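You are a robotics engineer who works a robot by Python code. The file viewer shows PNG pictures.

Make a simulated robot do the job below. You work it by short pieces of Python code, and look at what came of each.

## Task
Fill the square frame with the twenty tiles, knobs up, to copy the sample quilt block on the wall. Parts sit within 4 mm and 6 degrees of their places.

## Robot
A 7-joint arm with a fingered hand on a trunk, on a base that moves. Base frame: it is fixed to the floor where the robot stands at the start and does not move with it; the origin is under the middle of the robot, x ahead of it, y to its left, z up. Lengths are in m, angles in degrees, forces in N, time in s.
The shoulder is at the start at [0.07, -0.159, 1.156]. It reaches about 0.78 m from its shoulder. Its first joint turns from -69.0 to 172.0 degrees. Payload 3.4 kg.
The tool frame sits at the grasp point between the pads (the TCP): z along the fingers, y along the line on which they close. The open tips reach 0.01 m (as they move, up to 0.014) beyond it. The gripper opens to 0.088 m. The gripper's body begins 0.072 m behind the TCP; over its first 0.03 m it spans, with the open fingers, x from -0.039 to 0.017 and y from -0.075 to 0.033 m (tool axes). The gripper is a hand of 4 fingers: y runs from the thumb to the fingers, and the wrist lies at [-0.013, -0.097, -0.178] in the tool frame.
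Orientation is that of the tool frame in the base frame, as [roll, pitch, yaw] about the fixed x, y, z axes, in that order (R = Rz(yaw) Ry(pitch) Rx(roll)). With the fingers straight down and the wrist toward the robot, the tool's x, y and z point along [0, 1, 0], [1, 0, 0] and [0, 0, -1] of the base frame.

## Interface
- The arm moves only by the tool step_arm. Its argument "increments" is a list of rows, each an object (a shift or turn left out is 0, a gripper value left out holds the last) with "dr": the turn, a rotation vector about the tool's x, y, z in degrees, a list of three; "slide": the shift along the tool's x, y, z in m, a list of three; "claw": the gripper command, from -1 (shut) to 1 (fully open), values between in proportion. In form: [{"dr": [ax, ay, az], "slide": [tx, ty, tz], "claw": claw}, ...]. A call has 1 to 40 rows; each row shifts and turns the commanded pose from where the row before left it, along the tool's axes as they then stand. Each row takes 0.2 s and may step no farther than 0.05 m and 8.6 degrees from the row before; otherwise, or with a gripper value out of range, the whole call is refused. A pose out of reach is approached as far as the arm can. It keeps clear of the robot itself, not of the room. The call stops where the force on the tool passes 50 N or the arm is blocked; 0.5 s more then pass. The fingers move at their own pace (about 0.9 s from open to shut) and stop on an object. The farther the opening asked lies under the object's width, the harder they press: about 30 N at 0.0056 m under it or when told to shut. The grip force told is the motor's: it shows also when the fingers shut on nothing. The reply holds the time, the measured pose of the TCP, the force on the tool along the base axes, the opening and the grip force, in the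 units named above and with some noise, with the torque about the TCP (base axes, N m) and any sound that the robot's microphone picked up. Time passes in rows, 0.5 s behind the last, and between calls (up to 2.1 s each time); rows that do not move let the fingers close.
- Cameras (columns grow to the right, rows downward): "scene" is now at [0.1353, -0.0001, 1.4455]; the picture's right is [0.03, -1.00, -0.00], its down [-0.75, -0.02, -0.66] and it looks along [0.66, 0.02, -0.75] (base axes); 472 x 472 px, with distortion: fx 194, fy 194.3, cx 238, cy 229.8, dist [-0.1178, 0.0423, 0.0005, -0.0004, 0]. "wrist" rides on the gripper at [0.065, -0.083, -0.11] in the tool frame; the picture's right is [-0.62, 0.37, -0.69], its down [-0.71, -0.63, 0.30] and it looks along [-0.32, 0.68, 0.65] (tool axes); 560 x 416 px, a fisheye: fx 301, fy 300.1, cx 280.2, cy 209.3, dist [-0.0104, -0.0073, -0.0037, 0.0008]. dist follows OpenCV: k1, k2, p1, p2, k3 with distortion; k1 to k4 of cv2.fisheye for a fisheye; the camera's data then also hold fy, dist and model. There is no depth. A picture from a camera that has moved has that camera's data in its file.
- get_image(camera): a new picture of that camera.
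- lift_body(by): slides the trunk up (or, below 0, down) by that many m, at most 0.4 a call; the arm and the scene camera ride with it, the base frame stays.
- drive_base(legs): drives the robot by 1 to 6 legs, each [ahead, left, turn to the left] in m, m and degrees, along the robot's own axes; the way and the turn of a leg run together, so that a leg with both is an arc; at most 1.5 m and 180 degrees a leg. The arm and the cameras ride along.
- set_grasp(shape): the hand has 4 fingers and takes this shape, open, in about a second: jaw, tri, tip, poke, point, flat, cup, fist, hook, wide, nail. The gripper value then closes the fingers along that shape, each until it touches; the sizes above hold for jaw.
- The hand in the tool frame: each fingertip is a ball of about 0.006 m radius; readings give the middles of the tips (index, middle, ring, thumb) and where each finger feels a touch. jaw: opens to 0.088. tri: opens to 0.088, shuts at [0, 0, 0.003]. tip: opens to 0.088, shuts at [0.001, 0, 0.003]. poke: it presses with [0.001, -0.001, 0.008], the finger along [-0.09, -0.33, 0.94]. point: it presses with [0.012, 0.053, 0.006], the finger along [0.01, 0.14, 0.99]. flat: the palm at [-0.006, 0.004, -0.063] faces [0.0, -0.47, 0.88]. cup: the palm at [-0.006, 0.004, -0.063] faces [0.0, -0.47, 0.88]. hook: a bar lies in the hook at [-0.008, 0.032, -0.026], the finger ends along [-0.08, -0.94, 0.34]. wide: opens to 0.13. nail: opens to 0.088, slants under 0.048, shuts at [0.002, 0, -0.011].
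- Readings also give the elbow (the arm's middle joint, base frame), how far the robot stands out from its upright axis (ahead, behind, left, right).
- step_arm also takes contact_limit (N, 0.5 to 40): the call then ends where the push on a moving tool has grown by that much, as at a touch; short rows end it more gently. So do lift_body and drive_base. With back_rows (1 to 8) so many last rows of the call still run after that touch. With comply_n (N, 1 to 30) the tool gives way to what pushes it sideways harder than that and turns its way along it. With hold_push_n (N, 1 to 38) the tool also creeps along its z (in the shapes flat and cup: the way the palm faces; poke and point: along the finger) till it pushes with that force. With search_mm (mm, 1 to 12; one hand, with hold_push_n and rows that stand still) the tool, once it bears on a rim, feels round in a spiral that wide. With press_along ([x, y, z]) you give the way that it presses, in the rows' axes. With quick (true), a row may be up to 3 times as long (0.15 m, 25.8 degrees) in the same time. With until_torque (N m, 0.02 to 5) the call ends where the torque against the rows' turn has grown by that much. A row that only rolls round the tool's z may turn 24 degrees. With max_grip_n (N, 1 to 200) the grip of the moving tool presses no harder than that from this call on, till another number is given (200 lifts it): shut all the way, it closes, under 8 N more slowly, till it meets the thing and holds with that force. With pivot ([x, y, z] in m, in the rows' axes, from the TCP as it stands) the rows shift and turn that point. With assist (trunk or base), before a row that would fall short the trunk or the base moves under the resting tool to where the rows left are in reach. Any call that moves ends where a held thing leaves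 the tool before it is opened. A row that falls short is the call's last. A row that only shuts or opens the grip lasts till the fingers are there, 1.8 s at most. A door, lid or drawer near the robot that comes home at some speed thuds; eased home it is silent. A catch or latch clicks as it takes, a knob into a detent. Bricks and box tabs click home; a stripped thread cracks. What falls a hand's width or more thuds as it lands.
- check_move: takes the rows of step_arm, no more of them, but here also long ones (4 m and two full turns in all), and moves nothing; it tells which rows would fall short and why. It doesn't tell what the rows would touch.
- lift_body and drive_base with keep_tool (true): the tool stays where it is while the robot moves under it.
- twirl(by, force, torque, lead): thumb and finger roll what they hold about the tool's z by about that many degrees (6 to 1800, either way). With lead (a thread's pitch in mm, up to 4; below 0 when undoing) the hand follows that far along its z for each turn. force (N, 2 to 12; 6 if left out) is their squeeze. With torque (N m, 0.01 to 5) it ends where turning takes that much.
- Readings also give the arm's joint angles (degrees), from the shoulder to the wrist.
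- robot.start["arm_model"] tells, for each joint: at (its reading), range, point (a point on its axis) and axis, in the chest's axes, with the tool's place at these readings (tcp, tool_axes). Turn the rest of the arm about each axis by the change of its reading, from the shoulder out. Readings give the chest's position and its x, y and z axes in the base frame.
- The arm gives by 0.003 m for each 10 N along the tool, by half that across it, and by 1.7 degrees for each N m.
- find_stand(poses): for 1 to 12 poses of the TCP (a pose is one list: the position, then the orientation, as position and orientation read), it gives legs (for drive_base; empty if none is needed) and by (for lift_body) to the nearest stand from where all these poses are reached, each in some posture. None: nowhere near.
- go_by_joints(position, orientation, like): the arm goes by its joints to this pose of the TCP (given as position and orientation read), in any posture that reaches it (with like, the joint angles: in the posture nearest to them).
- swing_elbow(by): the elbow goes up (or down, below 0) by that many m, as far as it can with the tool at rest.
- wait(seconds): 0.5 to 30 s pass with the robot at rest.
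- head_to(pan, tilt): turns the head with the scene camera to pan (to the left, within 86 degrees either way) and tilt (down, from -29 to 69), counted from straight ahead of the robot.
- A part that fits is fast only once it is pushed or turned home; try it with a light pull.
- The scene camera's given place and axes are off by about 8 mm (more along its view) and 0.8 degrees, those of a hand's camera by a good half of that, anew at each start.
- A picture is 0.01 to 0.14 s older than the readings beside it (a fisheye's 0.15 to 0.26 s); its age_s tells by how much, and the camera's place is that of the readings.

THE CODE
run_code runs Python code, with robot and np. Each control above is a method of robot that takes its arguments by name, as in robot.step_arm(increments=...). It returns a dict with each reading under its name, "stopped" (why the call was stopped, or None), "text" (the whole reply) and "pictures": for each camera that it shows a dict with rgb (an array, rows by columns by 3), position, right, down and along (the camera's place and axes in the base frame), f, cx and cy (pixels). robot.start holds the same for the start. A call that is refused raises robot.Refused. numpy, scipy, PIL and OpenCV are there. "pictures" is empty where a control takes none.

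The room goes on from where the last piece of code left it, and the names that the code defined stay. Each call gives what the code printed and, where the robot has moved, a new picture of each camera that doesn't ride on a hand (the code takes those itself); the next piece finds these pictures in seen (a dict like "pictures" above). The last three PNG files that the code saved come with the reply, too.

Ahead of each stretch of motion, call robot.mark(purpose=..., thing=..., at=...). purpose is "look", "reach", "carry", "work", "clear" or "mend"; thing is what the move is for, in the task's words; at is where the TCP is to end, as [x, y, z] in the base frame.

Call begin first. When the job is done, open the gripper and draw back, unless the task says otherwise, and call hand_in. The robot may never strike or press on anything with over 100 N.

Request:
begin()

```text
The code runs in /workdir/runs/start0.
t: 0.0
position: [0.3748, -0.4802, 1.022]
orientation: [179.9, 0.0, 89.9]
force: [0.1, -0.5, -0.2]
moment: [-0.01, 0.01, 0.02]
width: 0.0877
gripper_force: 0.0
shape: jaw
fingertips: [[0.0054, 0.0491, 0.002], [-0.0092, 0.0495, 0.0032], [-0.0232, 0.0496, 0.0008], [-0.0002, -0.0495, 0.0009]]
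joint angles: [141.5, 12.5, -65.0, 104.8, -97.9, 59.6, 68.0]
elbow: [0.245, -0.2449, 1.3583]
trunk travel left (down, up): [-0.778, 0.062]
robot x, y, heading: [-0.0019, 0.0001, -0.2]
stands out: [0.439, 0.225, 0.222, 0.541]
chest position: [0.0011, -0.002, 1.1557]
chest axes: [[1.0, 0.0, -0.0004], [0.0, 1.0, 0.0016], [0.0004, -0.0016, 1.0]]
head pan, tilt: [1.4, 48.9]
at 0 s; pictures: scene
```

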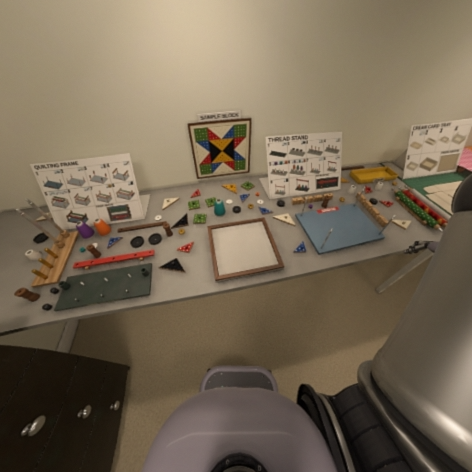

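```python
import cv2, json
from PIL import Image
print({k:(v if k not in('pictures',) else None) for k,v in robot.start.items()})
s=robot.get_image(camera='scene')
print(s.keys())
p=s['pictures']['scene']
print({k:v for k,v in p.items() if k!='rgb'})
def save(im,name,box=None,sc=1):
    if box is not None:
        im=im[box[1]:box[3],box[0]:box[2]]
    im=cv2.resize(im,None,fx=sc,fy=sc,interpolation=cv2.INTER_CUBIC)
    Image.fromarray(im).save(name)
save(p['rgb'],'a.png',(130,100,330,300),5)
w=robot.get_image(camera='wrist')['pictures']['wrist']
print({k:v for k,v in w.items() if k!='rgb'})
save(w['rgb'],'b.png',None,2)
save(p['rgb'],'c.png',None,2)
```

```text
{'stopped': None, 'text': 't: 0.0\nposition: [0.3748, -0.4802, 1.022]\norientation: [179.9, 0.0, 89.9]\nforce: [0.1, -0.5, -0.2]\nmoment: [-0.01, 0.01, 0.02]\nwidth: 0.0877\ngripper_force: 0.0\nshape: jaw\nfingertips: [[0.0054, 0.0491, 0.002], [-0.0092, 0.0495, 0.0032], [-0.0232, 0.0496, 0.0008], [-0.0002, -0.0495, 0.0009]]\njoint angles: [141.5, 12.5, -65.0, 104.8, -97.9, 59.6, 68.0]\nelbow: [0.245, -0.2449, 1.3583]\ntrunk travel left (down, up): [-0.778, 0.062]\nrobot x, y, heading: [-0.0019, 0.0001, -0.2]\nstands out: [0.439, 0.225, 0.222, 0.541]\nchest position: [0.0011, -0.002, 1.1557]\nchest axes: [[1.0, 0.0, -0.0004], [0.0, 1.0, 0.0016], [0.0004, -0.0016, 1.0]]\nhead pan, tilt: [1.4, 48.9]', 't': 0.0, 'position': [0.3748, -0.4802, 1.022], 'orientation': [179.9, 0.0, 89.9], 'force': [0.1, -0.5, -0.2], 'moment': [-0.01, 0.01, 0.02], 'width': 0.0877, 'gripper_force': 0.0, 'shape': 'jaw', 'fingertips': [[0.0054, 0.0491, 0.002], [-0.0092, 0.0495, 0.0032], [-0.0232, 0.0496, 0.0008], [-0.0002, -0.0495, 0.0009]], 'joint angles': [141.5, 12.5, -65.0, 104.8, -97.9, 59.6, 68.0], 'elbow': [0.245, -0.2449, 1.3583], 'trunk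 travel left (down, up)': [-0.778, 0.062], 'robot x, y, heading': [-0.0019, 0.0001, -0.2], 'stands out': [0.439, 0.225, 0.222, 0.541], 'chest position': [0.0011, -0.002, 1.1557], 'chest axes': [[1.0, 0.0, -0.0004], [0.0, 1.0, 0.0016], [0.0004, -0.0016, 1.0]], 'head pan, tilt': [1.4, 48.9], 'pictures': None, 'arm_model': {'at': [141.51, 12.52, -64.96, 104.82, -97.92, 59.56, 67.96], 'range': [[-66.0, 170.0], [-23.0, 147.0], [-147.0, 147.0], [2.0, 144.0], [-164.0, 164.0], [-115.0, 115.0], [-172.0, 172.0]], 'point': [[0.0696, -0.0903, 0.0004], [0.0696, -0.157, 0.0005], [0.1205, -0.1751, 0.0647], [0.2454, -0.2426, 0.2026], [0.2681, -0.3299, 0.1648], [0.2775, -0.489, 0.046], [0.3106, -0.4891, 0.0021]], 'axis': [[0.0, -1.0, 0.0016], [0.783, -0.001, -0.6221], [0.6073, -0.2156, 0.7647], [0.7664, 0.4125, -0.4924], [0.047, -0.8005, -0.5975], [0.7401, -0.3738, 0.5591], [0.6022, -0.0018, -0.7984]], 'slides': [False, False, False, False, False, False, False], 'tcp': [0.3744, -0.4768, -0.1318], 'tool_axes': [[-0.0001, 1.0, -0.0023], [1.0, 0.0001, 0.0005], [0.0005, -0.0023, -1.0]]}}
dict_keys(['stopped', 'text', 'taken', 'pictures'])
{'position': array([ 1.3530e-01, -1.0000e-04,  1.4455e+00]), 'right': array([ 0.0252, -0.9997, -0.0016]), 'down': array([-0.7538, -0.018 , -0.6568]), 'along': array([ 0.6566,  0.0177, -0.754 ]), 'f': 194.0, 'cx': 238.0, 'cy': 229.8, 'fy': 194.3, 'dist': array([-0.1178,  0.0423,  0.0005, -0.0004,  0.    ]), 'model': 'radial', 'age_s': 0.045}
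{'position': array([ 0.2937, -0.4134,  1.1328]), 'right': array([ 0.3677, -0.6204,  0.6927]), 'down': array([-0.63  , -0.7142, -0.3051]), 'along': array([ 0.684 , -0.3242, -0.6535]), 'f': 301.0, 'cx': 280.2, 'cy': 209.3, 'fy': 300.1, 'dist': array([-0.0104, -0.0073, -0.0037,  0.0008]), 'model': 'fisheye', 'age_s': 0.195}
at 0 s; pictures: a.png, b.png, c.png
```

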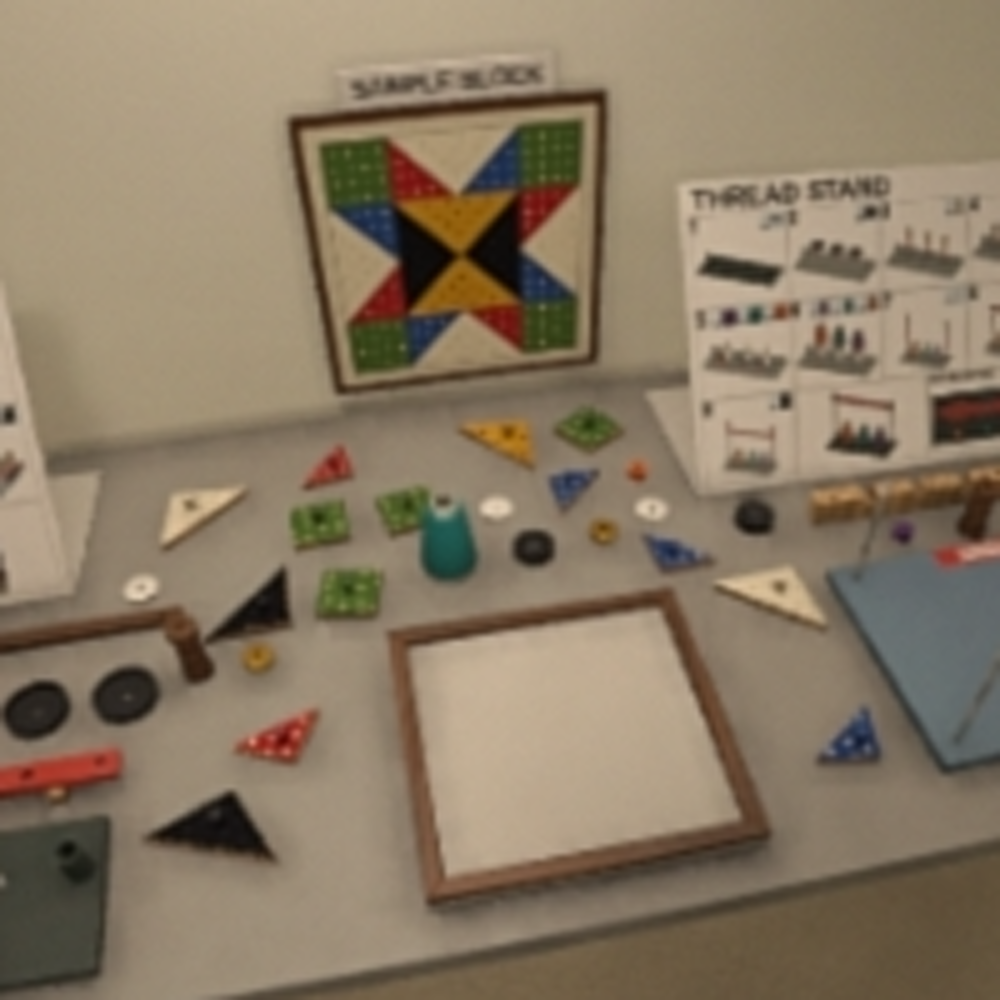

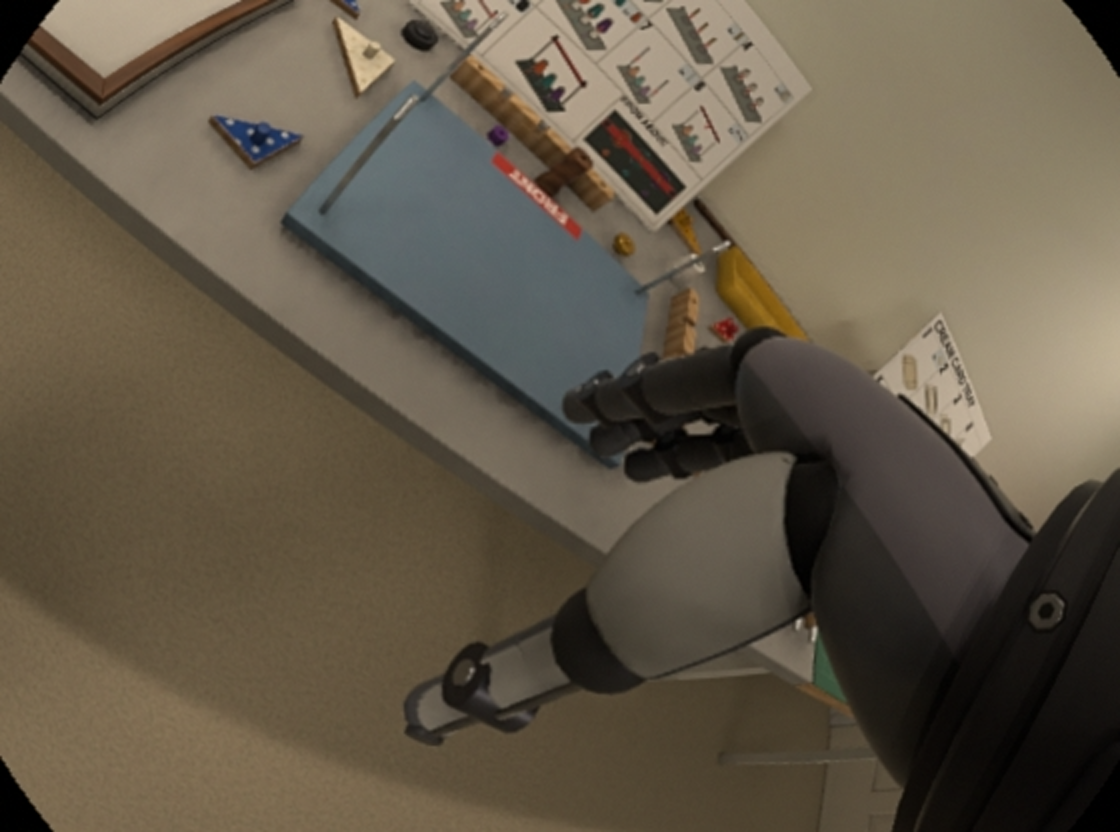

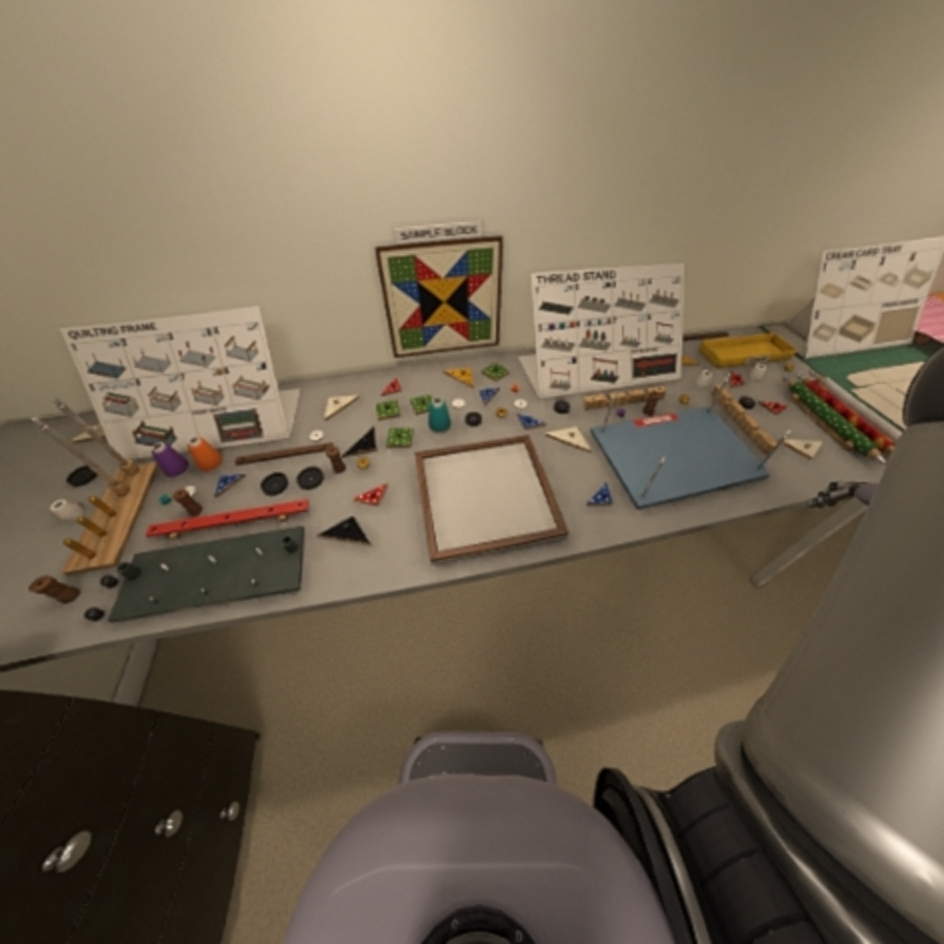

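```python
from scipy.spatial.transform import Rotation as Rot
from scipy.optimize import least_squares
np.set_printoptions(precision=4,suppress=True,linewidth=160)
def camR(c): 
    M=np.array([c['right'],c['down'],c['along']],float).T
    u,_,vt=np.linalg.svd(M); return u@vt
def proj(c,P):
    P=np.asarray(P,float); sh=P.shape[:-1]
    Q=(P.reshape(-1,3)-c['position'])@camR(c)
    d=c['dist']
    if c['model']=='fisheye':
        r=np.hypot(Q[:,0],Q[:,1]); th=np.arctan2(r,Q[:,2])
        td=th*(1+d[0]*th**2+d[1]*th**4+d[2]*th**6+d[3]*th**8)
        k=td/np.maximum(r,1e-9); x=Q[:,0]*k; y=Q[:,1]*k
    else:
        z=np.maximum(Q[:,2],1e-3);a=Q[:,0]/z;b=Q[:,1]/z;r2=a*a+b*b
        k=1+d[0]*r2+d[1]*r2**2+d[4]*r2**3
        x=a*k+2*d[2]*a*b+d[3]*(r2+2*a*a); y=b*k+d[2]*(r2+2*b*b)+2*d[3]*a*b
    return np.stack([c['f']*x+c['cx'],c['fy']*y+c['cy']],-1).reshape(sh+(2,))
def ray(c,uv):
    uv=np.asarray(uv,float); sh=uv.shape[:-1]; uv=uv.reshape(-1,2)
    x=(uv[:,0]-c['cx'])/c['f'];y=(uv[:,1]-c['cy'])/c['fy'];d=c['dist']
    if c['model']=='fisheye':
        td=np.hypot(x,y);th=td.copy()
        for i in range(20): th=td/(1+d[0]*th**2+d[1]*th**4+d[2]*th**6+d[3]*th**8)
        k=np.sin(th)/np.maximum(td,1e-9); Q=np.stack([x*k,y*k,np.cos(th)],-1)
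    else:
        a=x.copy();b=y.copy()
        for i in range(50):
            r2=a*a+b*b;k=1+d[0]*r2+d[1]*r2**2+d[4]*r2**3
            a,b=(x-2*d[2]*a*b-d[3]*(r2+2*a*a))/k,(y-d[2]*(r2+2*b*b)-2*d[3]*a*b)/k
        Q=np.stack([a,b,np.ones_like(a)],-1);Q/=np.linalg.norm(Q,axis=1)[:,None]
    return (Q@camR(c).T).reshape(sh+(3,))
def onz(c,uv,z):
    r=ray(c,uv); t=(z-c['position'][2])/r[...,2]
    return c['position']+r*t[...,None]
def tri(obs):
    A=np.zeros((3,3));b=np.zeros(3)
    for c,uv in obs:
        r=ray(c,uv);M=np.eye(3)-np.outer(r,r);A+=M;b+=M@c['position']
    P=np.linalg.solve(A,b)
    return P,[np.linalg.norm(np.cross(P-c['position'],ray(c,uv))) for c,uv in obs]
def snap(cam,n=6):
    ps=[robot.get_image(camera=cam)['pictures'][cam] for i in range(n)]
    c=dict(ps[-1]); c['rgb']=np.clip(np.mean([q['rgb'].astype(float) for q in ps],0)+.5,0,255).astype(np.uint8)
    for k in('position','right','down','along'): c[k]=np.mean([q[k] for q in ps],0)
    return c
def ortho(c,z,x0,x1,y0,y1,res=0.001,grid=0.05):
    xs=np.arange(x1,x0,-res);ys=np.arange(y1,y0,-res)
    X,Y=np.meshgrid(xs,ys,indexing='ij')
    uv=proj(c,np.stack([X,Y,np.full_like(X,z)],-1)).astype(np.float32)
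    im=cv2.remap(c['rgb'],uv[...,0],uv[...,1],cv2.INTER_CUBIC)
    if grid:
        for x in np.arange(np.ceil(x0/grid)*grid,x1,grid):
            r=int(round((x1-x)/res)); cv2.line(im,(0,r),(8,r),(255,255,0),1);cv2.putText(im,'%.2f'%x,(10,r+4),0,0.4,(255,255,0),1)
        for y in np.arange(np.ceil(y0/grid)*grid,y1,grid):
            q=int(round((y1-y)/res)); cv2.line(im,(q,0),(q,8),(255,255,0),1);cv2.putText(im,'%.2f'%y,(q-16,20),0,0.4,(255,255,0),1)
    return im
S0=snap('scene',12);W0=snap('wrist',8)
for a,b in [((322,254),(145,108)),((283.5,266),(51,53)),((306,252.5),(126,82)),((294,252.5),(105,59)),((303.5,241.5),(150,69)),((281,203),(210,17)),((295,225.5),(179,47))]:
    print(tri([(S0,a),(W0,b)]))
save(S0['rgb'],'a.png',(0,160,180,340),6)
save(S0['rgb'],'b.png',(292,130,472,280),6)
```

```text
(array([ 0.561 , -0.3201,  0.8158]), [np.float64(0.0031063386449824634), np.float64(0.0031063386449824942)])
(array([ 0.5058, -0.1606,  0.8082]), [np.float64(0.006414853135952461), np.float64(0.006414853135952476)])
(array([ 0.5788, -0.2632,  0.7995]), [np.float64(0.002962397028561854), np.float64(0.00296239702856177)])
(array([ 0.5739, -0.2119,  0.8038]), [np.float64(0.0039752320002265475), np.float64(0.003975232000226396)])
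(array([ 0.6325, -0.2623,  0.8014]), [np.float64(0.0038146379045159917), np.float64(0.003814637904516102)])
(array([ 0.8774, -0.1961,  0.8005]), [np.float64(0.0029075973388708906), np.float64(0.002907597338871196)])
(array([ 0.7282, -0.2428,  0.7971]), [np.float64(0.003071444707264442), np.float64(0.0030714447072647524)])
at 0 s; pictures: a.png, b.png
```

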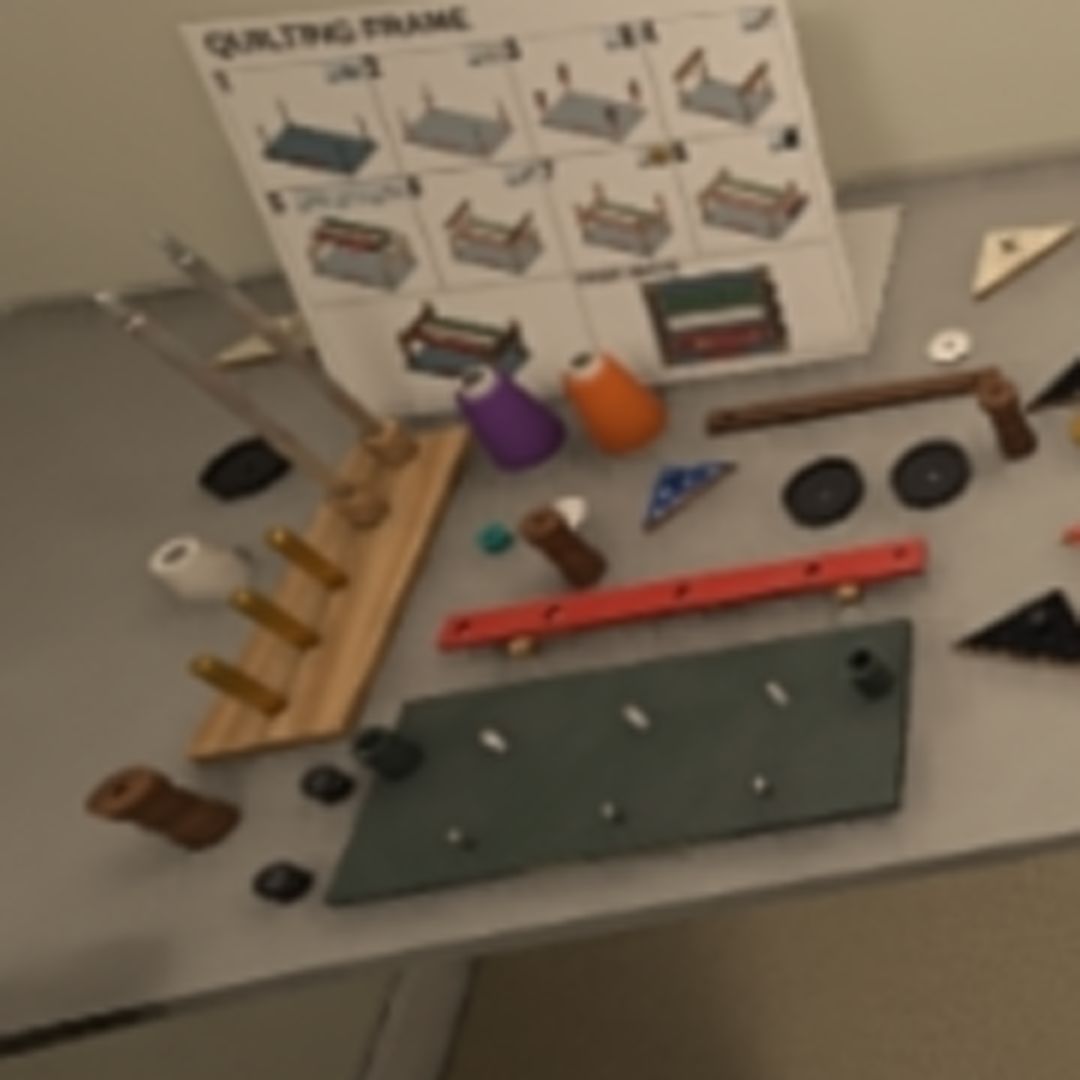

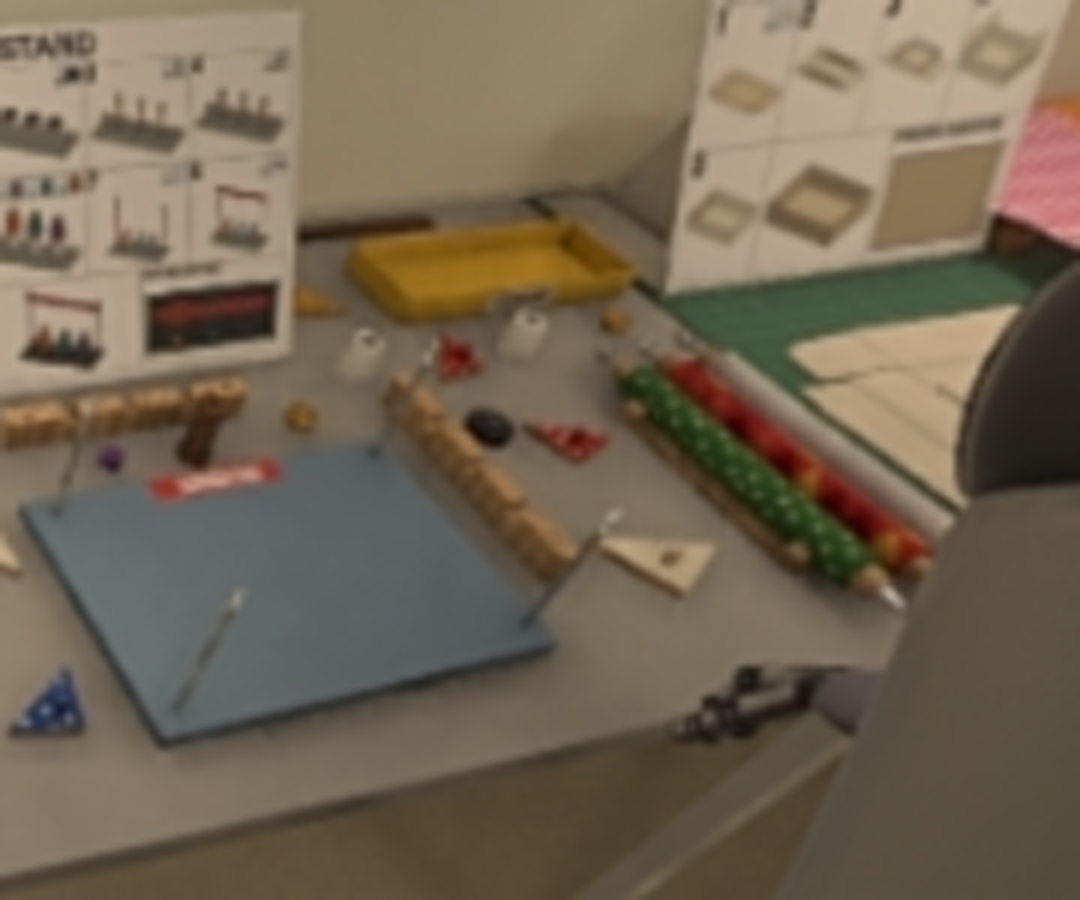

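```python
im=ortho(S0,0.80,0.2,1.25,-1.15,1.1,0.00125,0.1)
save(im,'a.png')
im=ortho(W0,0.80,0.3,1.25,-1.15,0.1,0.001,0.1)
save(im,'b.png')
```

```text
at 0 s; pictures: a.png, b.png
```

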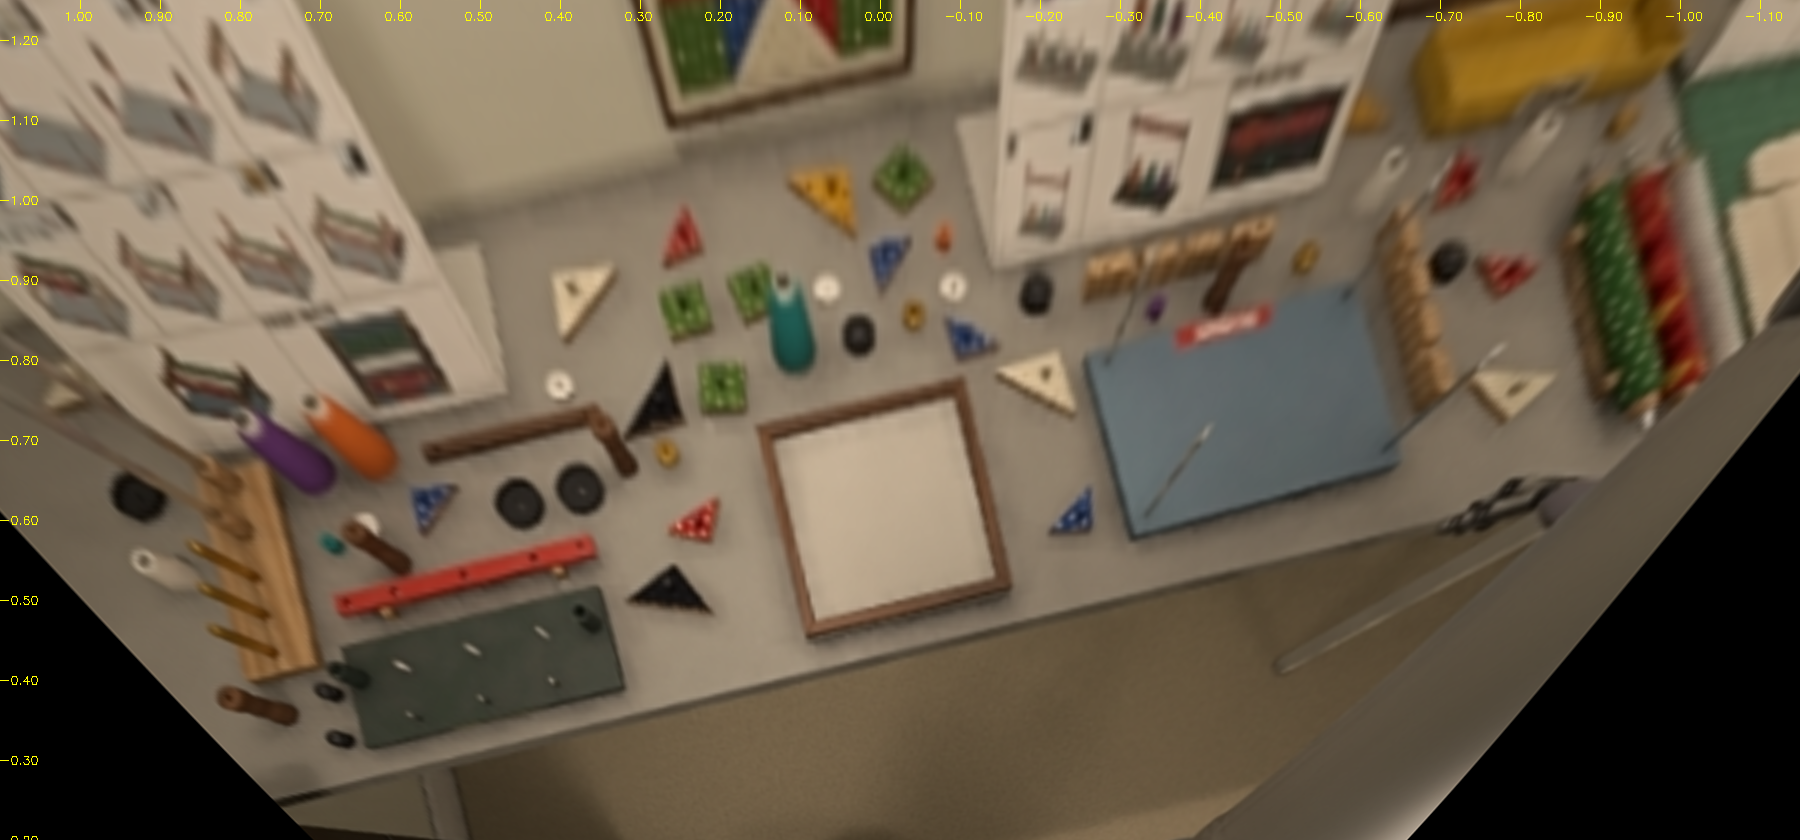

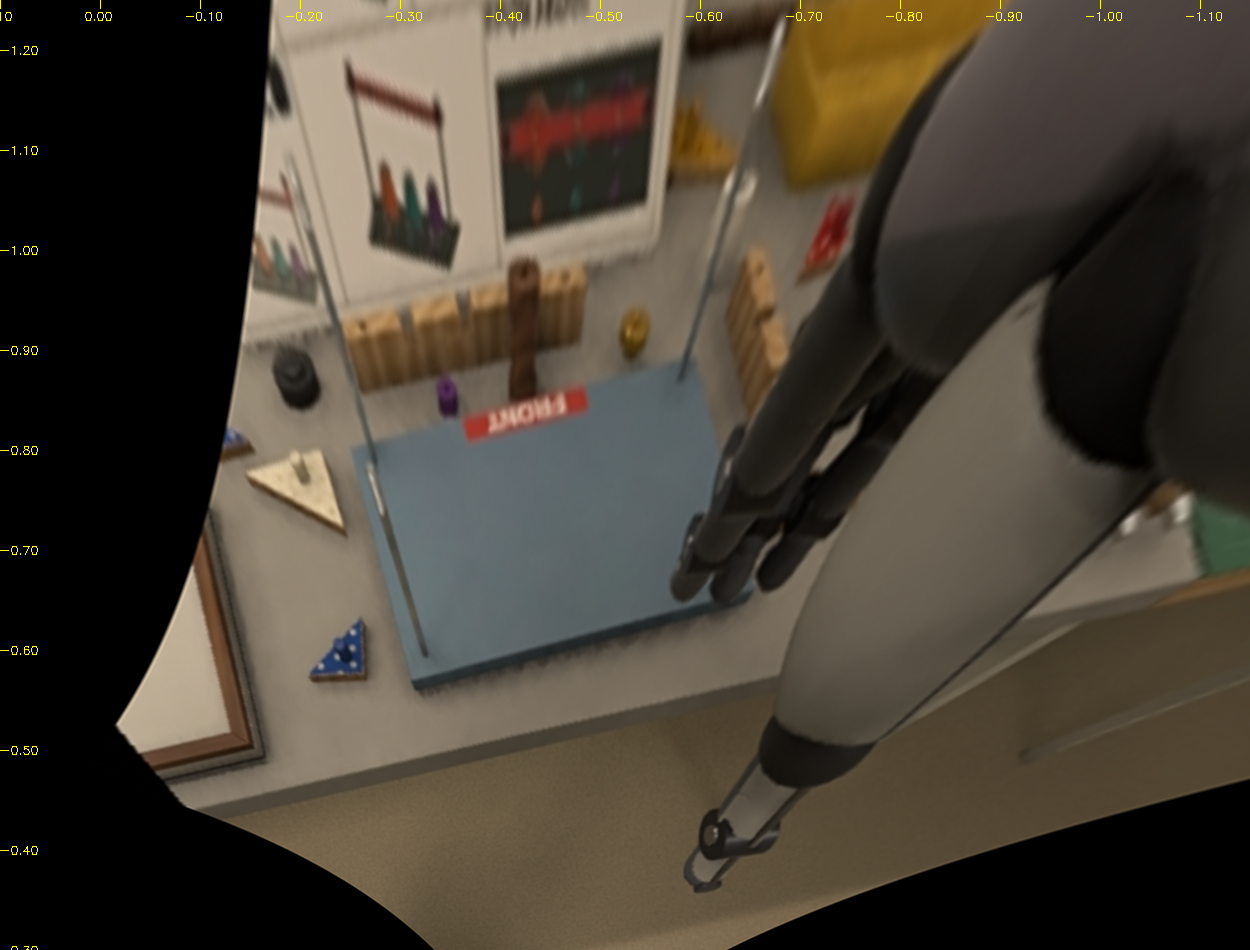

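```python
for z in (0,0.2,0.4,0.5,0.6,0.7):
    print(z,onz(S0,[(129,367),(118,471),(0,346),(238,367),(203,385),(276,385),(378,291),(64,352)],z)[:,:2].round(3).tolist())
print(onz(S0,[(0,333),(150,305),(300,277),(400,253)],0.795))
AM=robot.start['arm_model']
def rpy(o): return Rot.from_euler('xyz',o,degrees=True).as_matrix()
def torpy(R): return Rot.from_matrix(R).as_euler('xyz',degrees=True)
def fk(q,pts=False):
    R=np.eye(3);t=np.zeros(3);P=[]
    for i in range(7):
        a=np.array(AM['axis'][i]);a=a/np.linalg.norm(a);p=np.array(AM['point'][i])
        P.append(R@p+t)
        Ri=Rot.from_rotvec(a*np.radians(q[i]-AM['at'][i])).as_matrix()
        t=R@(p-Ri@p)+t;R=R@Ri
    out=R@np.array(AM['tcp'])+t,R@np.array(AM['tool_axes']).T
    return out+(np.array(P),) if pts else out
print(fk(robot.start['joint angles'],True))
def down(yaw): return [180,0,90+yaw]
for P in ([0.6,0,0.83],[1.0,0.06,0.83],[0.95,0.245,0.83],[0.77,1.02,0.83],[1.1,-0.59,0.83]):
    try: print(P,robot.find_stand(poses=[P+down(13)]))
    except Exception as e: print(e)
```

```text
0 [[0.214, 0.703], [-0.178, 0.58], [0.315, 1.619], [0.247, 0.005], [0.145, 0.214], [0.155, -0.228], [0.762, -1.123], [0.276, 1.179]]
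0.2 [[0.203, 0.605], [-0.134, 0.499], [0.29, 1.395], [0.231, 0.004], [0.143, 0.185], [0.152, -0.197], [0.675, -0.968], [0.257, 1.016]]
0.4 [[0.192, 0.508], [-0.091, 0.419], [0.265, 1.171], [0.216, 0.003], [0.142, 0.155], [0.15, -0.165], [0.589, -0.812], [0.237, 0.853]]
0.5 [[0.187, 0.46], [-0.07, 0.379], [0.253, 1.059], [0.208, 0.003], [0.141, 0.14], [0.148, -0.149], [0.545, -0.735], [0.227, 0.771]]
0.6 [[0.181, 0.411], [-0.048, 0.339], [0.241, 0.947], [0.2, 0.003], [0.141, 0.125], [0.147, -0.133], [0.502, -0.657], [0.218, 0.69]]
0.7 [[0.176, 0.362], [-0.026, 0.299], [0.228, 0.835], [0.193, 0.002], [0.14, 0.11], [0.146, -0.118], [0.459, -0.579], [0.208, 0.608]]
[[ 0.2494  0.7616  0.795 ]
 [ 0.3536  0.3079  0.795 ]
 [ 0.4746 -0.2216  0.795 ]
 [ 0.587  -0.6832  0.795 ]]
(array([ 0.3744, -0.4769, -0.1315]), array([[ 0.0004,  1.    ,  0.0009],
       [ 1.    , -0.0004, -0.0023],
       [-0.0023,  0.0009, -1.    ]]), array([[ 0.0696, -0.0903,  0.0004],
       [ 0.0696, -0.157 ,  0.0005],
       [ 0.1205, -0.1751,  0.0647],
       [ 0.2454, -0.2425,  0.2026],
       [ 0.2681, -0.3299,  0.1649],
       [ 0.2775, -0.4891,  0.0462],
       [ 0.3106, -0.4892,  0.0023]]))
[0.6, 0, 0.83] {'stopped': None, 'text': 'legs: []\nby: -0.1', 'legs': [], 'by': -0.1, 'pictures': {}}
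[1.0, 0.06, 0.83] {'stopped': None, 'text': 'legs: [[0.375, 0.075, 0.0], [0.0, 0.0, 15.0]]\nby: 0.0', 'legs': [[0.375, 0.075, 0.0], [0.0, 0.0, 15.0]], 'by': 0.0, 'pictures': {}}
[0.95, 0.245, 0.83] {'stopped': None, 'text': 'legs: [[0.375, 0.225, 0.0]]\nby: 0.0', 'legs': [[0.375, 0.225, 0.0]], 'by': 0.0, 'pictures': {}}
[0.77, 1.02, 0.83] {'stopped': None, 'text': 'legs: None\nby: None', 'legs': None, 'by': None, 'pictures': {}}
[1.1, -0.59, 0.83] {'stopped': None, 'text': 'legs: [[0.525, -0.45, 0.0]]\nby: 0.0', 'legs': [[0.525, -0.45, 0.0]], 'by': 0.0, 'pictures': {}}
at 0 s; pictures: scene
```

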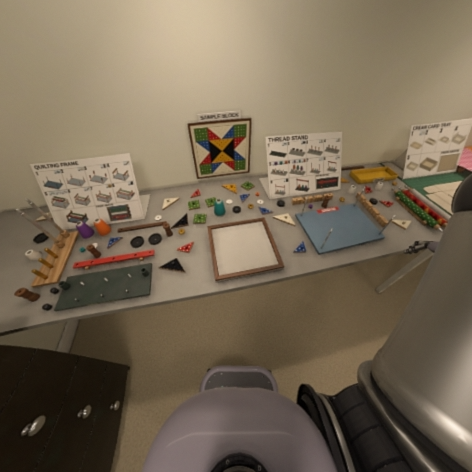

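```python
robot.mark(purpose='look',thing='far left tile and the floor beside the table',at=robot.start['position'])
r=robot.head_to(pan=62,tilt=42)
print(r['text'])
S1=snap('scene',12)
save(S1['rgb'],'a.png',None,2.5)
```

```text
t: 1.7
position: [0.3751, -0.4802, 1.0221]
orientation: [179.9, -0.1, 89.9]
force: [0.3, -0.2, -0.3]
moment: [0.02, 0.0, 0.0]
width: 0.0877
gripper_force: 0.1
shape: jaw
fingertips: [[0.0054, 0.0491, 0.002], [-0.0092, 0.0495, 0.0032], [-0.0232, 0.0496, 0.0008], [-0.0002, -0.0495, 0.0009]]
joint angles: [141.5, 12.6, -64.9, 104.7, -98.0, 59.6, 68.1]
elbow: [0.245, -0.2449, 1.3583]
trunk travel left (down, up): [-0.778, 0.062]
robot x, y, heading: [-0.0019, 0.0001, -0.2]
stands out: [0.439, 0.225, 0.222, 0.541]
chest position: [0.0011, -0.002, 1.1557]
chest axes: [[1.0, 0.0, -0.0003], [0.0, 1.0, 0.0015], [0.0003, -0.0015, 1.0]]
head pan, tilt: [62.0, 42.1]
at 2 s; pictures: scene, a.png
```

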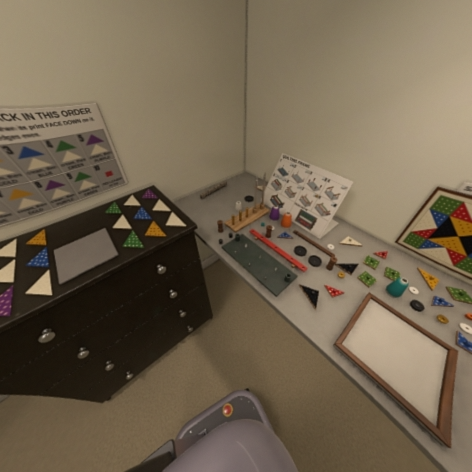

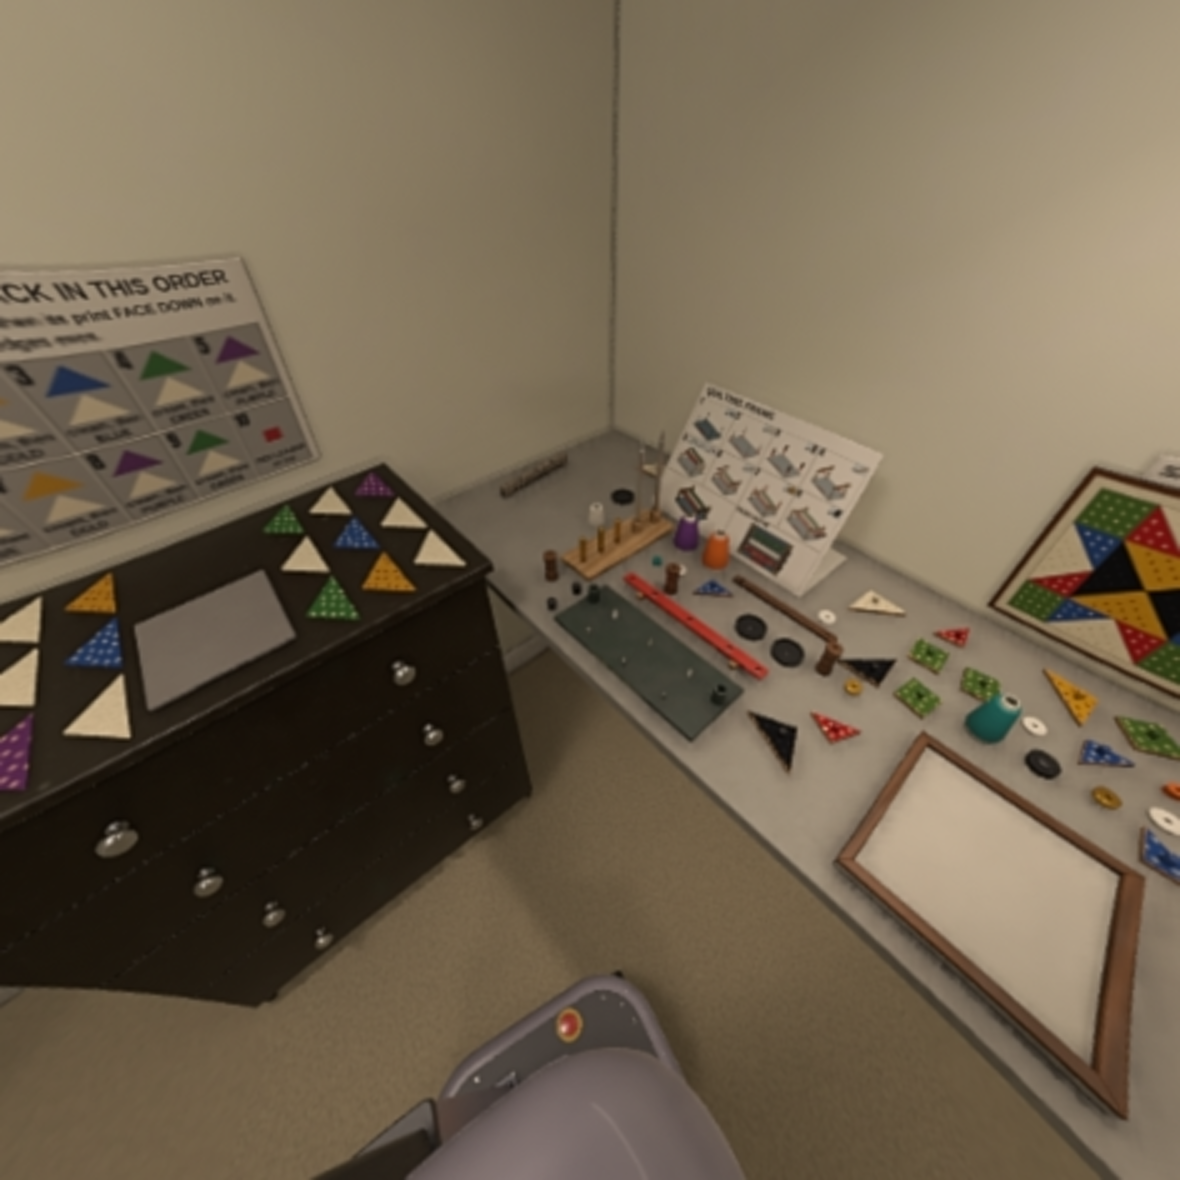

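```python
print({k:v for k,v in S1.items() if k!='rgb'})
TH=np.radians(13.4);Ut=np.array([np.cos(TH),np.sin(TH)]);Vt=np.array([-np.sin(TH),np.cos(TH)])
def uv_(P): P=np.asarray(P); return np.stack([P[...,:2]@Ut,P[...,:2]@Vt],-1)
def xy_(u,v): return u*Ut+v*Vt
print('dresser floor',uv_(onz(S1,np.array([(531,793),(260,1003)])/2.5,0)))
for z in(0.8,0.85,0.9,0.95): print(z,uv_(onz(S1,np.array([(492,567),(385,463),(0,826)])/2.5,z)))
print('corner',uv_(onz(S1,np.array([(612,430),(440,500),(850,545),(650,468),(622,496),(875,600)])/2.5,0.797)))
for z in(0.1,0.2,0.3): print(z,onz(S1,np.array([(620,975),(450,1080),(660,1030)])/2.5,z))
save(S1['rgb'],'a.png',(200,140,360,260),8)
def orthoT(c,z,u0,u1,v0,v1,res=0.001,grid=0.05):
    us=np.arange(u1,u0,-res);vs=np.arange(v1,v0,-res)
    U,V=np.meshgrid(us,vs,indexing='ij')
    P=np.stack([U*Ut[0]+V*Vt[0],U*Ut[1]+V*Vt[1],np.full_like(U,z)],-1)
    uv=proj(c,P).astype(np.float32)
    im=cv2.remap(c['rgb'],uv[...,0],uv[...,1],cv2.INTER_CUBIC)
    if grid:
        for x in np.arange(np.ceil(u0/grid)*grid,u1,grid):
            r=int(round((u1-x)/res)); cv2.line(im,(0,r),(8,r),(255,255,0),1);cv2.putText(im,'%.2f'%x,(10,r+4),0,0.4,(255,255,0),1)
        for y in np.arange(np.ceil(v0/grid)*grid,v1,grid):
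            q=int(round((v1-y)/res)); cv2.line(im,(q,0),(q,8),(255,255,0),1);cv2.putText(im,'%.2f'%y,(q-16,20),0,0.4,(255,255,0),1)
    return im
save(orthoT(S1,0.8,0.1,1.25,-0.4,1.2,0.00125,0.1),'b.png')
save(orthoT(S0,0.8,0.3,1.25,-1.3,1.0,0.00125,0.1),'c.png')
```

```text
{'position': array([0.0934, 0.0784, 1.4562]), 'right': array([ 0.8827, -0.4698, -0.001 ]), 'down': array([-0.3151, -0.5904, -0.7431]), 'along': array([ 0.3486,  0.6563, -0.6692]), 'f': 194.0, 'cx': 238.0, 'cy': 229.8, 'fy': 194.3, 'dist': array([-0.1178,  0.0423,  0.0005, -0.0004,  0.    ]), 'model': 'radial', 'age_s': 0.053}
dresser floor [[ 0.376   0.6535]
 [-0.4144  0.6598]]
0.8 [[ 0.4464  0.76  ]
 [ 0.4578  1.3453]
 [-0.3386  0.753 ]]
0.85 [[ 0.4207  0.7062]
 [ 0.4312  1.2469]
 [-0.3045  0.6998]]
0.9 [[ 0.395   0.6525]
 [ 0.4046  1.1486]
 [-0.2704  0.6466]]
0.95 [[ 0.3693  0.5987]
 [ 0.3781  1.0503]
 [-0.2363  0.5934]]
corner [[1.0719 1.0676]
 [0.4869 1.0677]
 [1.0892 0.2977]
 [0.9896 0.8282]
 [0.8358 0.7778]
 [0.9602 0.1784]]
0.1 [[ 0.216   0.1907  0.1   ]
 [-0.1711  0.2051  0.1   ]
 [ 0.2434  0.0679  0.1   ]]
0.2 [[ 0.207   0.1824  0.2   ]
 [-0.1516  0.1957  0.2   ]
 [ 0.2323  0.0687  0.2   ]]
0.3 [[ 0.1979  0.1741  0.3   ]
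 [-0.1321  0.1864  0.3   ]
 [ 0.2213  0.0694  0.3   ]]
at 2 s; pictures: a.png, b.png, c.png
```

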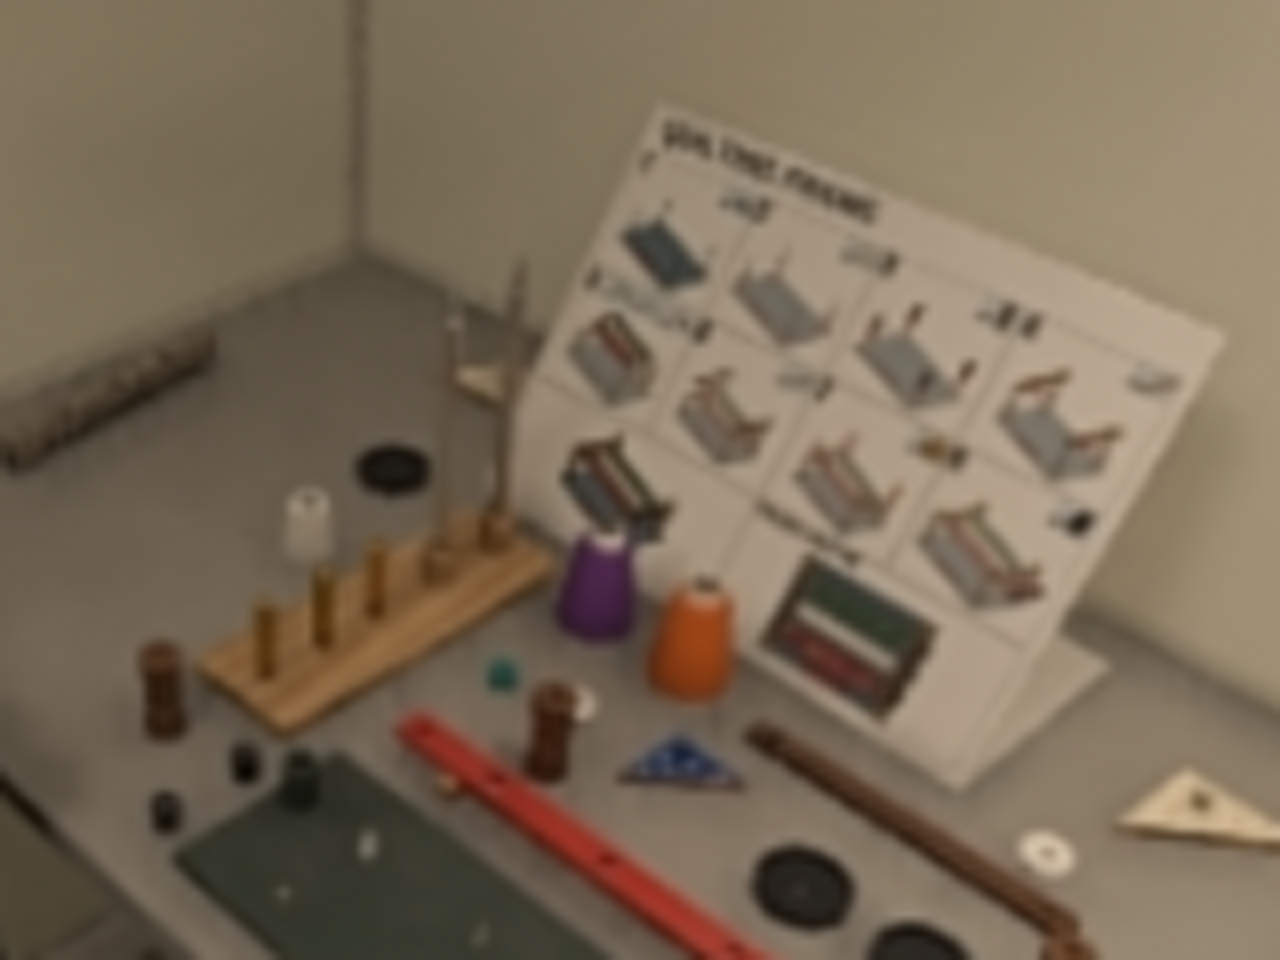

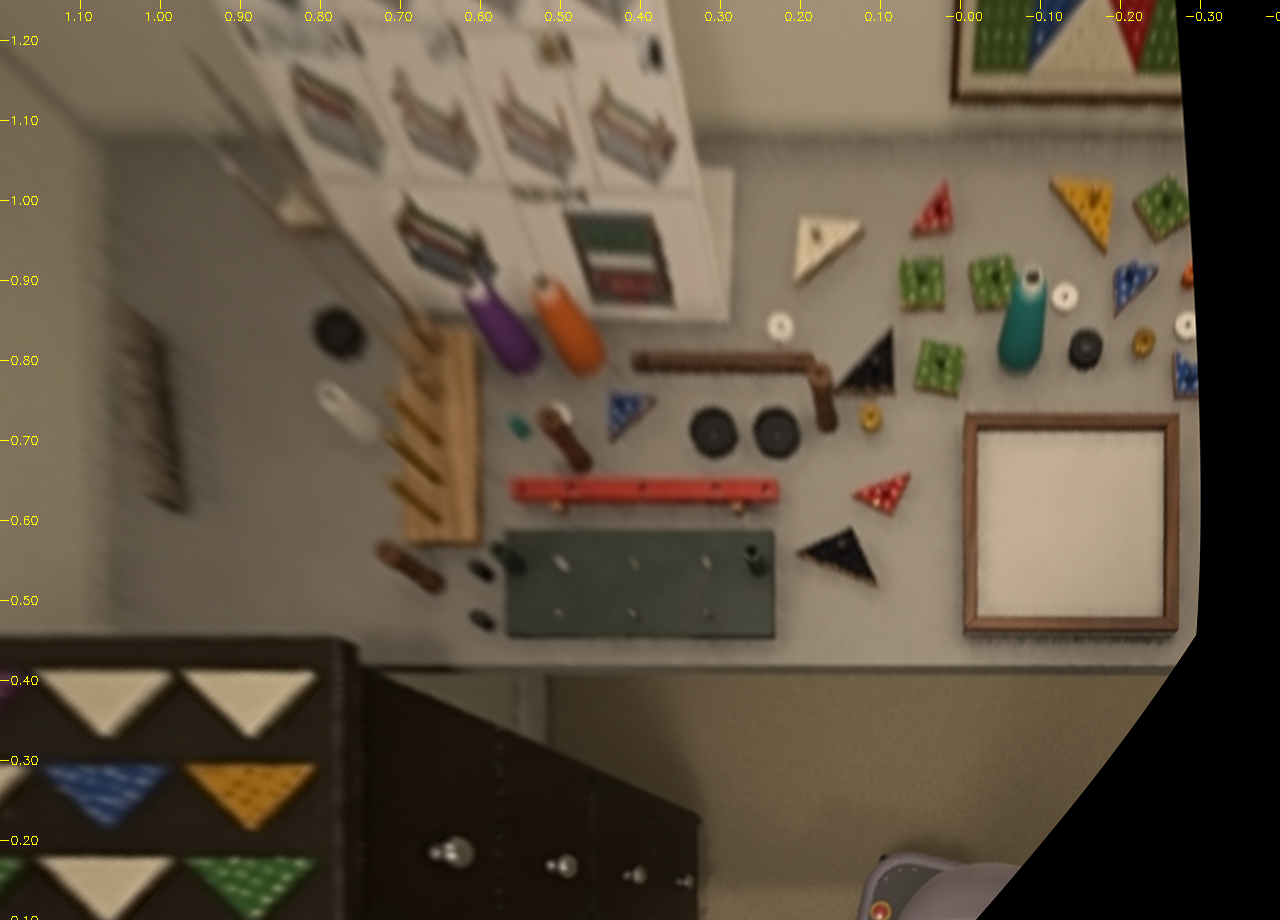

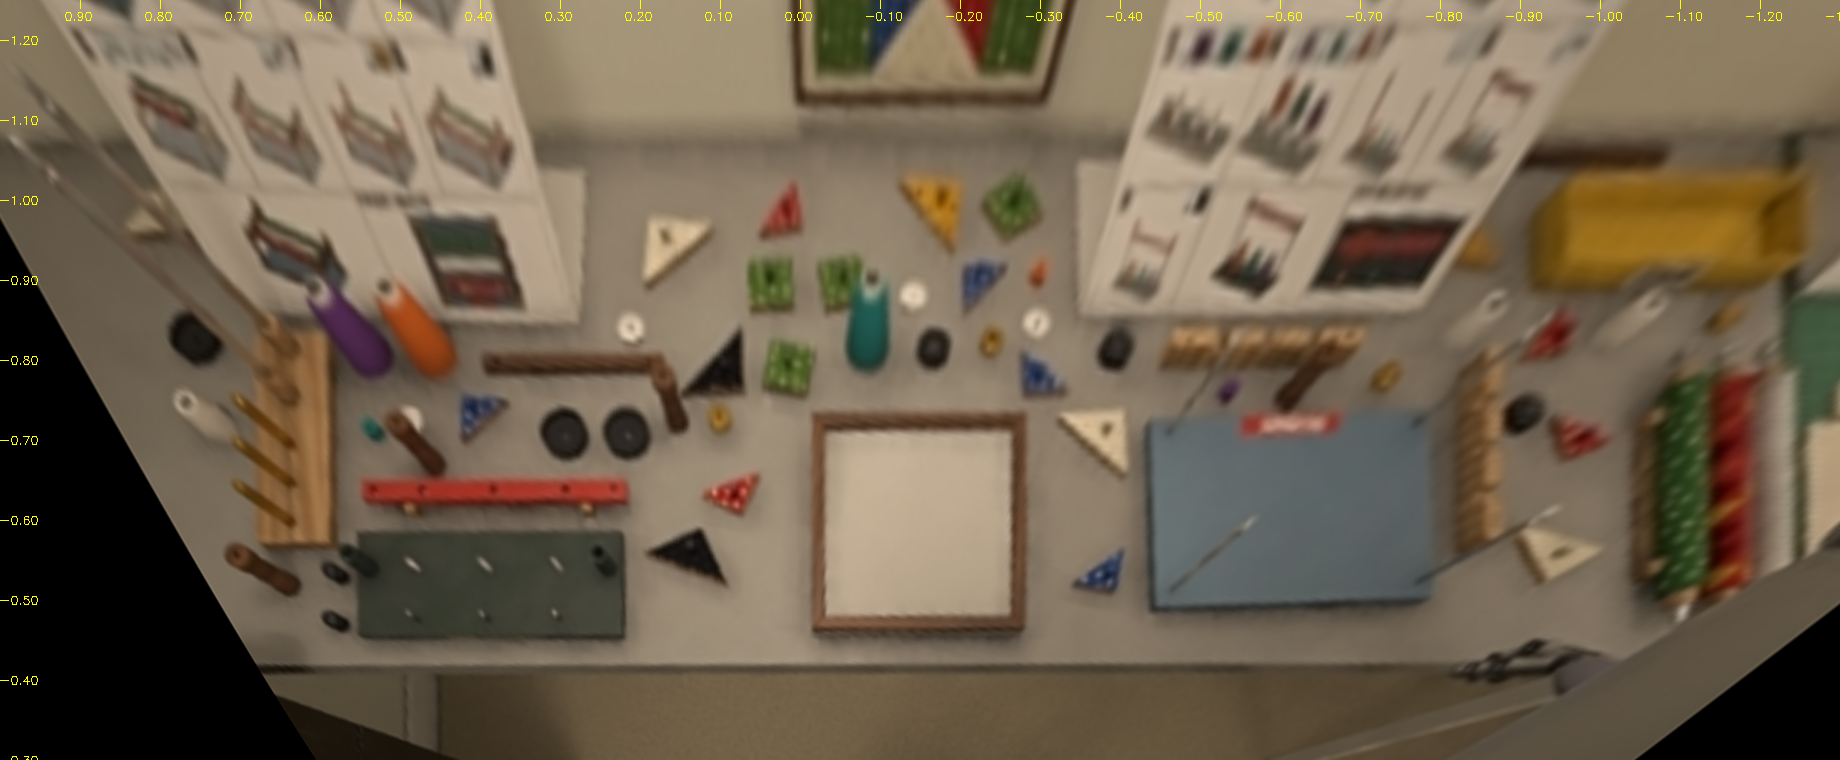

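```python
def fs(P,yaw,tilt=0):
    R=Rot.from_euler('z',yaw+13.4,degrees=True).as_matrix()@Rot.from_euler('y',-tilt,degrees=True).as_matrix()@rpy([180,0,90])
    r=robot.find_stand(poses=[list(map(float,list(xy_(P[0],P[1]))+[P[2]]+list(torpy(R))))])
    if r['legs'] is None: return None
    x,y,h=-0.0019,0,-0.2
    for a,l,t in r['legs']:
        c,s=np.cos(np.radians(h)),np.sin(np.radians(h)); x+=a*c-l*s;y+=a*s+l*c;h+=t
    return uv_([x,y]).round(3).tolist(),round(h-13.4,1),r['by']
import time
t0=time.time()
for yaw in(0,30,60,90):
  for tilt in(0,20,40):
    print(yaw,tilt,fs((0.985,0.82,0.82),yaw,tilt))
print(time.time()-t0)
for u in(0.9,1.0,1.05,1.1,1.15,1.2,1.3):
    print(u,fs((u,-0.2,0.9),0))
```

```text
0 0 None
0 20 None
0 40 None
30 0 None
30 20 None
30 40 None
60 0 None
60 20 None
60 40 None
90 0 None
90 20 None
90 40 None
4.97951078414917
0.9 ([0.363, -0.088], -13.6, 0.0)
1.0 ([0.38, -0.015], 1.4, 0.0)
1.05 ([0.436, -0.105], 1.4, 0.0)
1.1 ([0.436, -0.105], 1.4, -0.1)
1.15 ([0.436, -0.105], 1.4, -0.1)
1.2 None
1.3 None
at 2 s; pictures: scene
```

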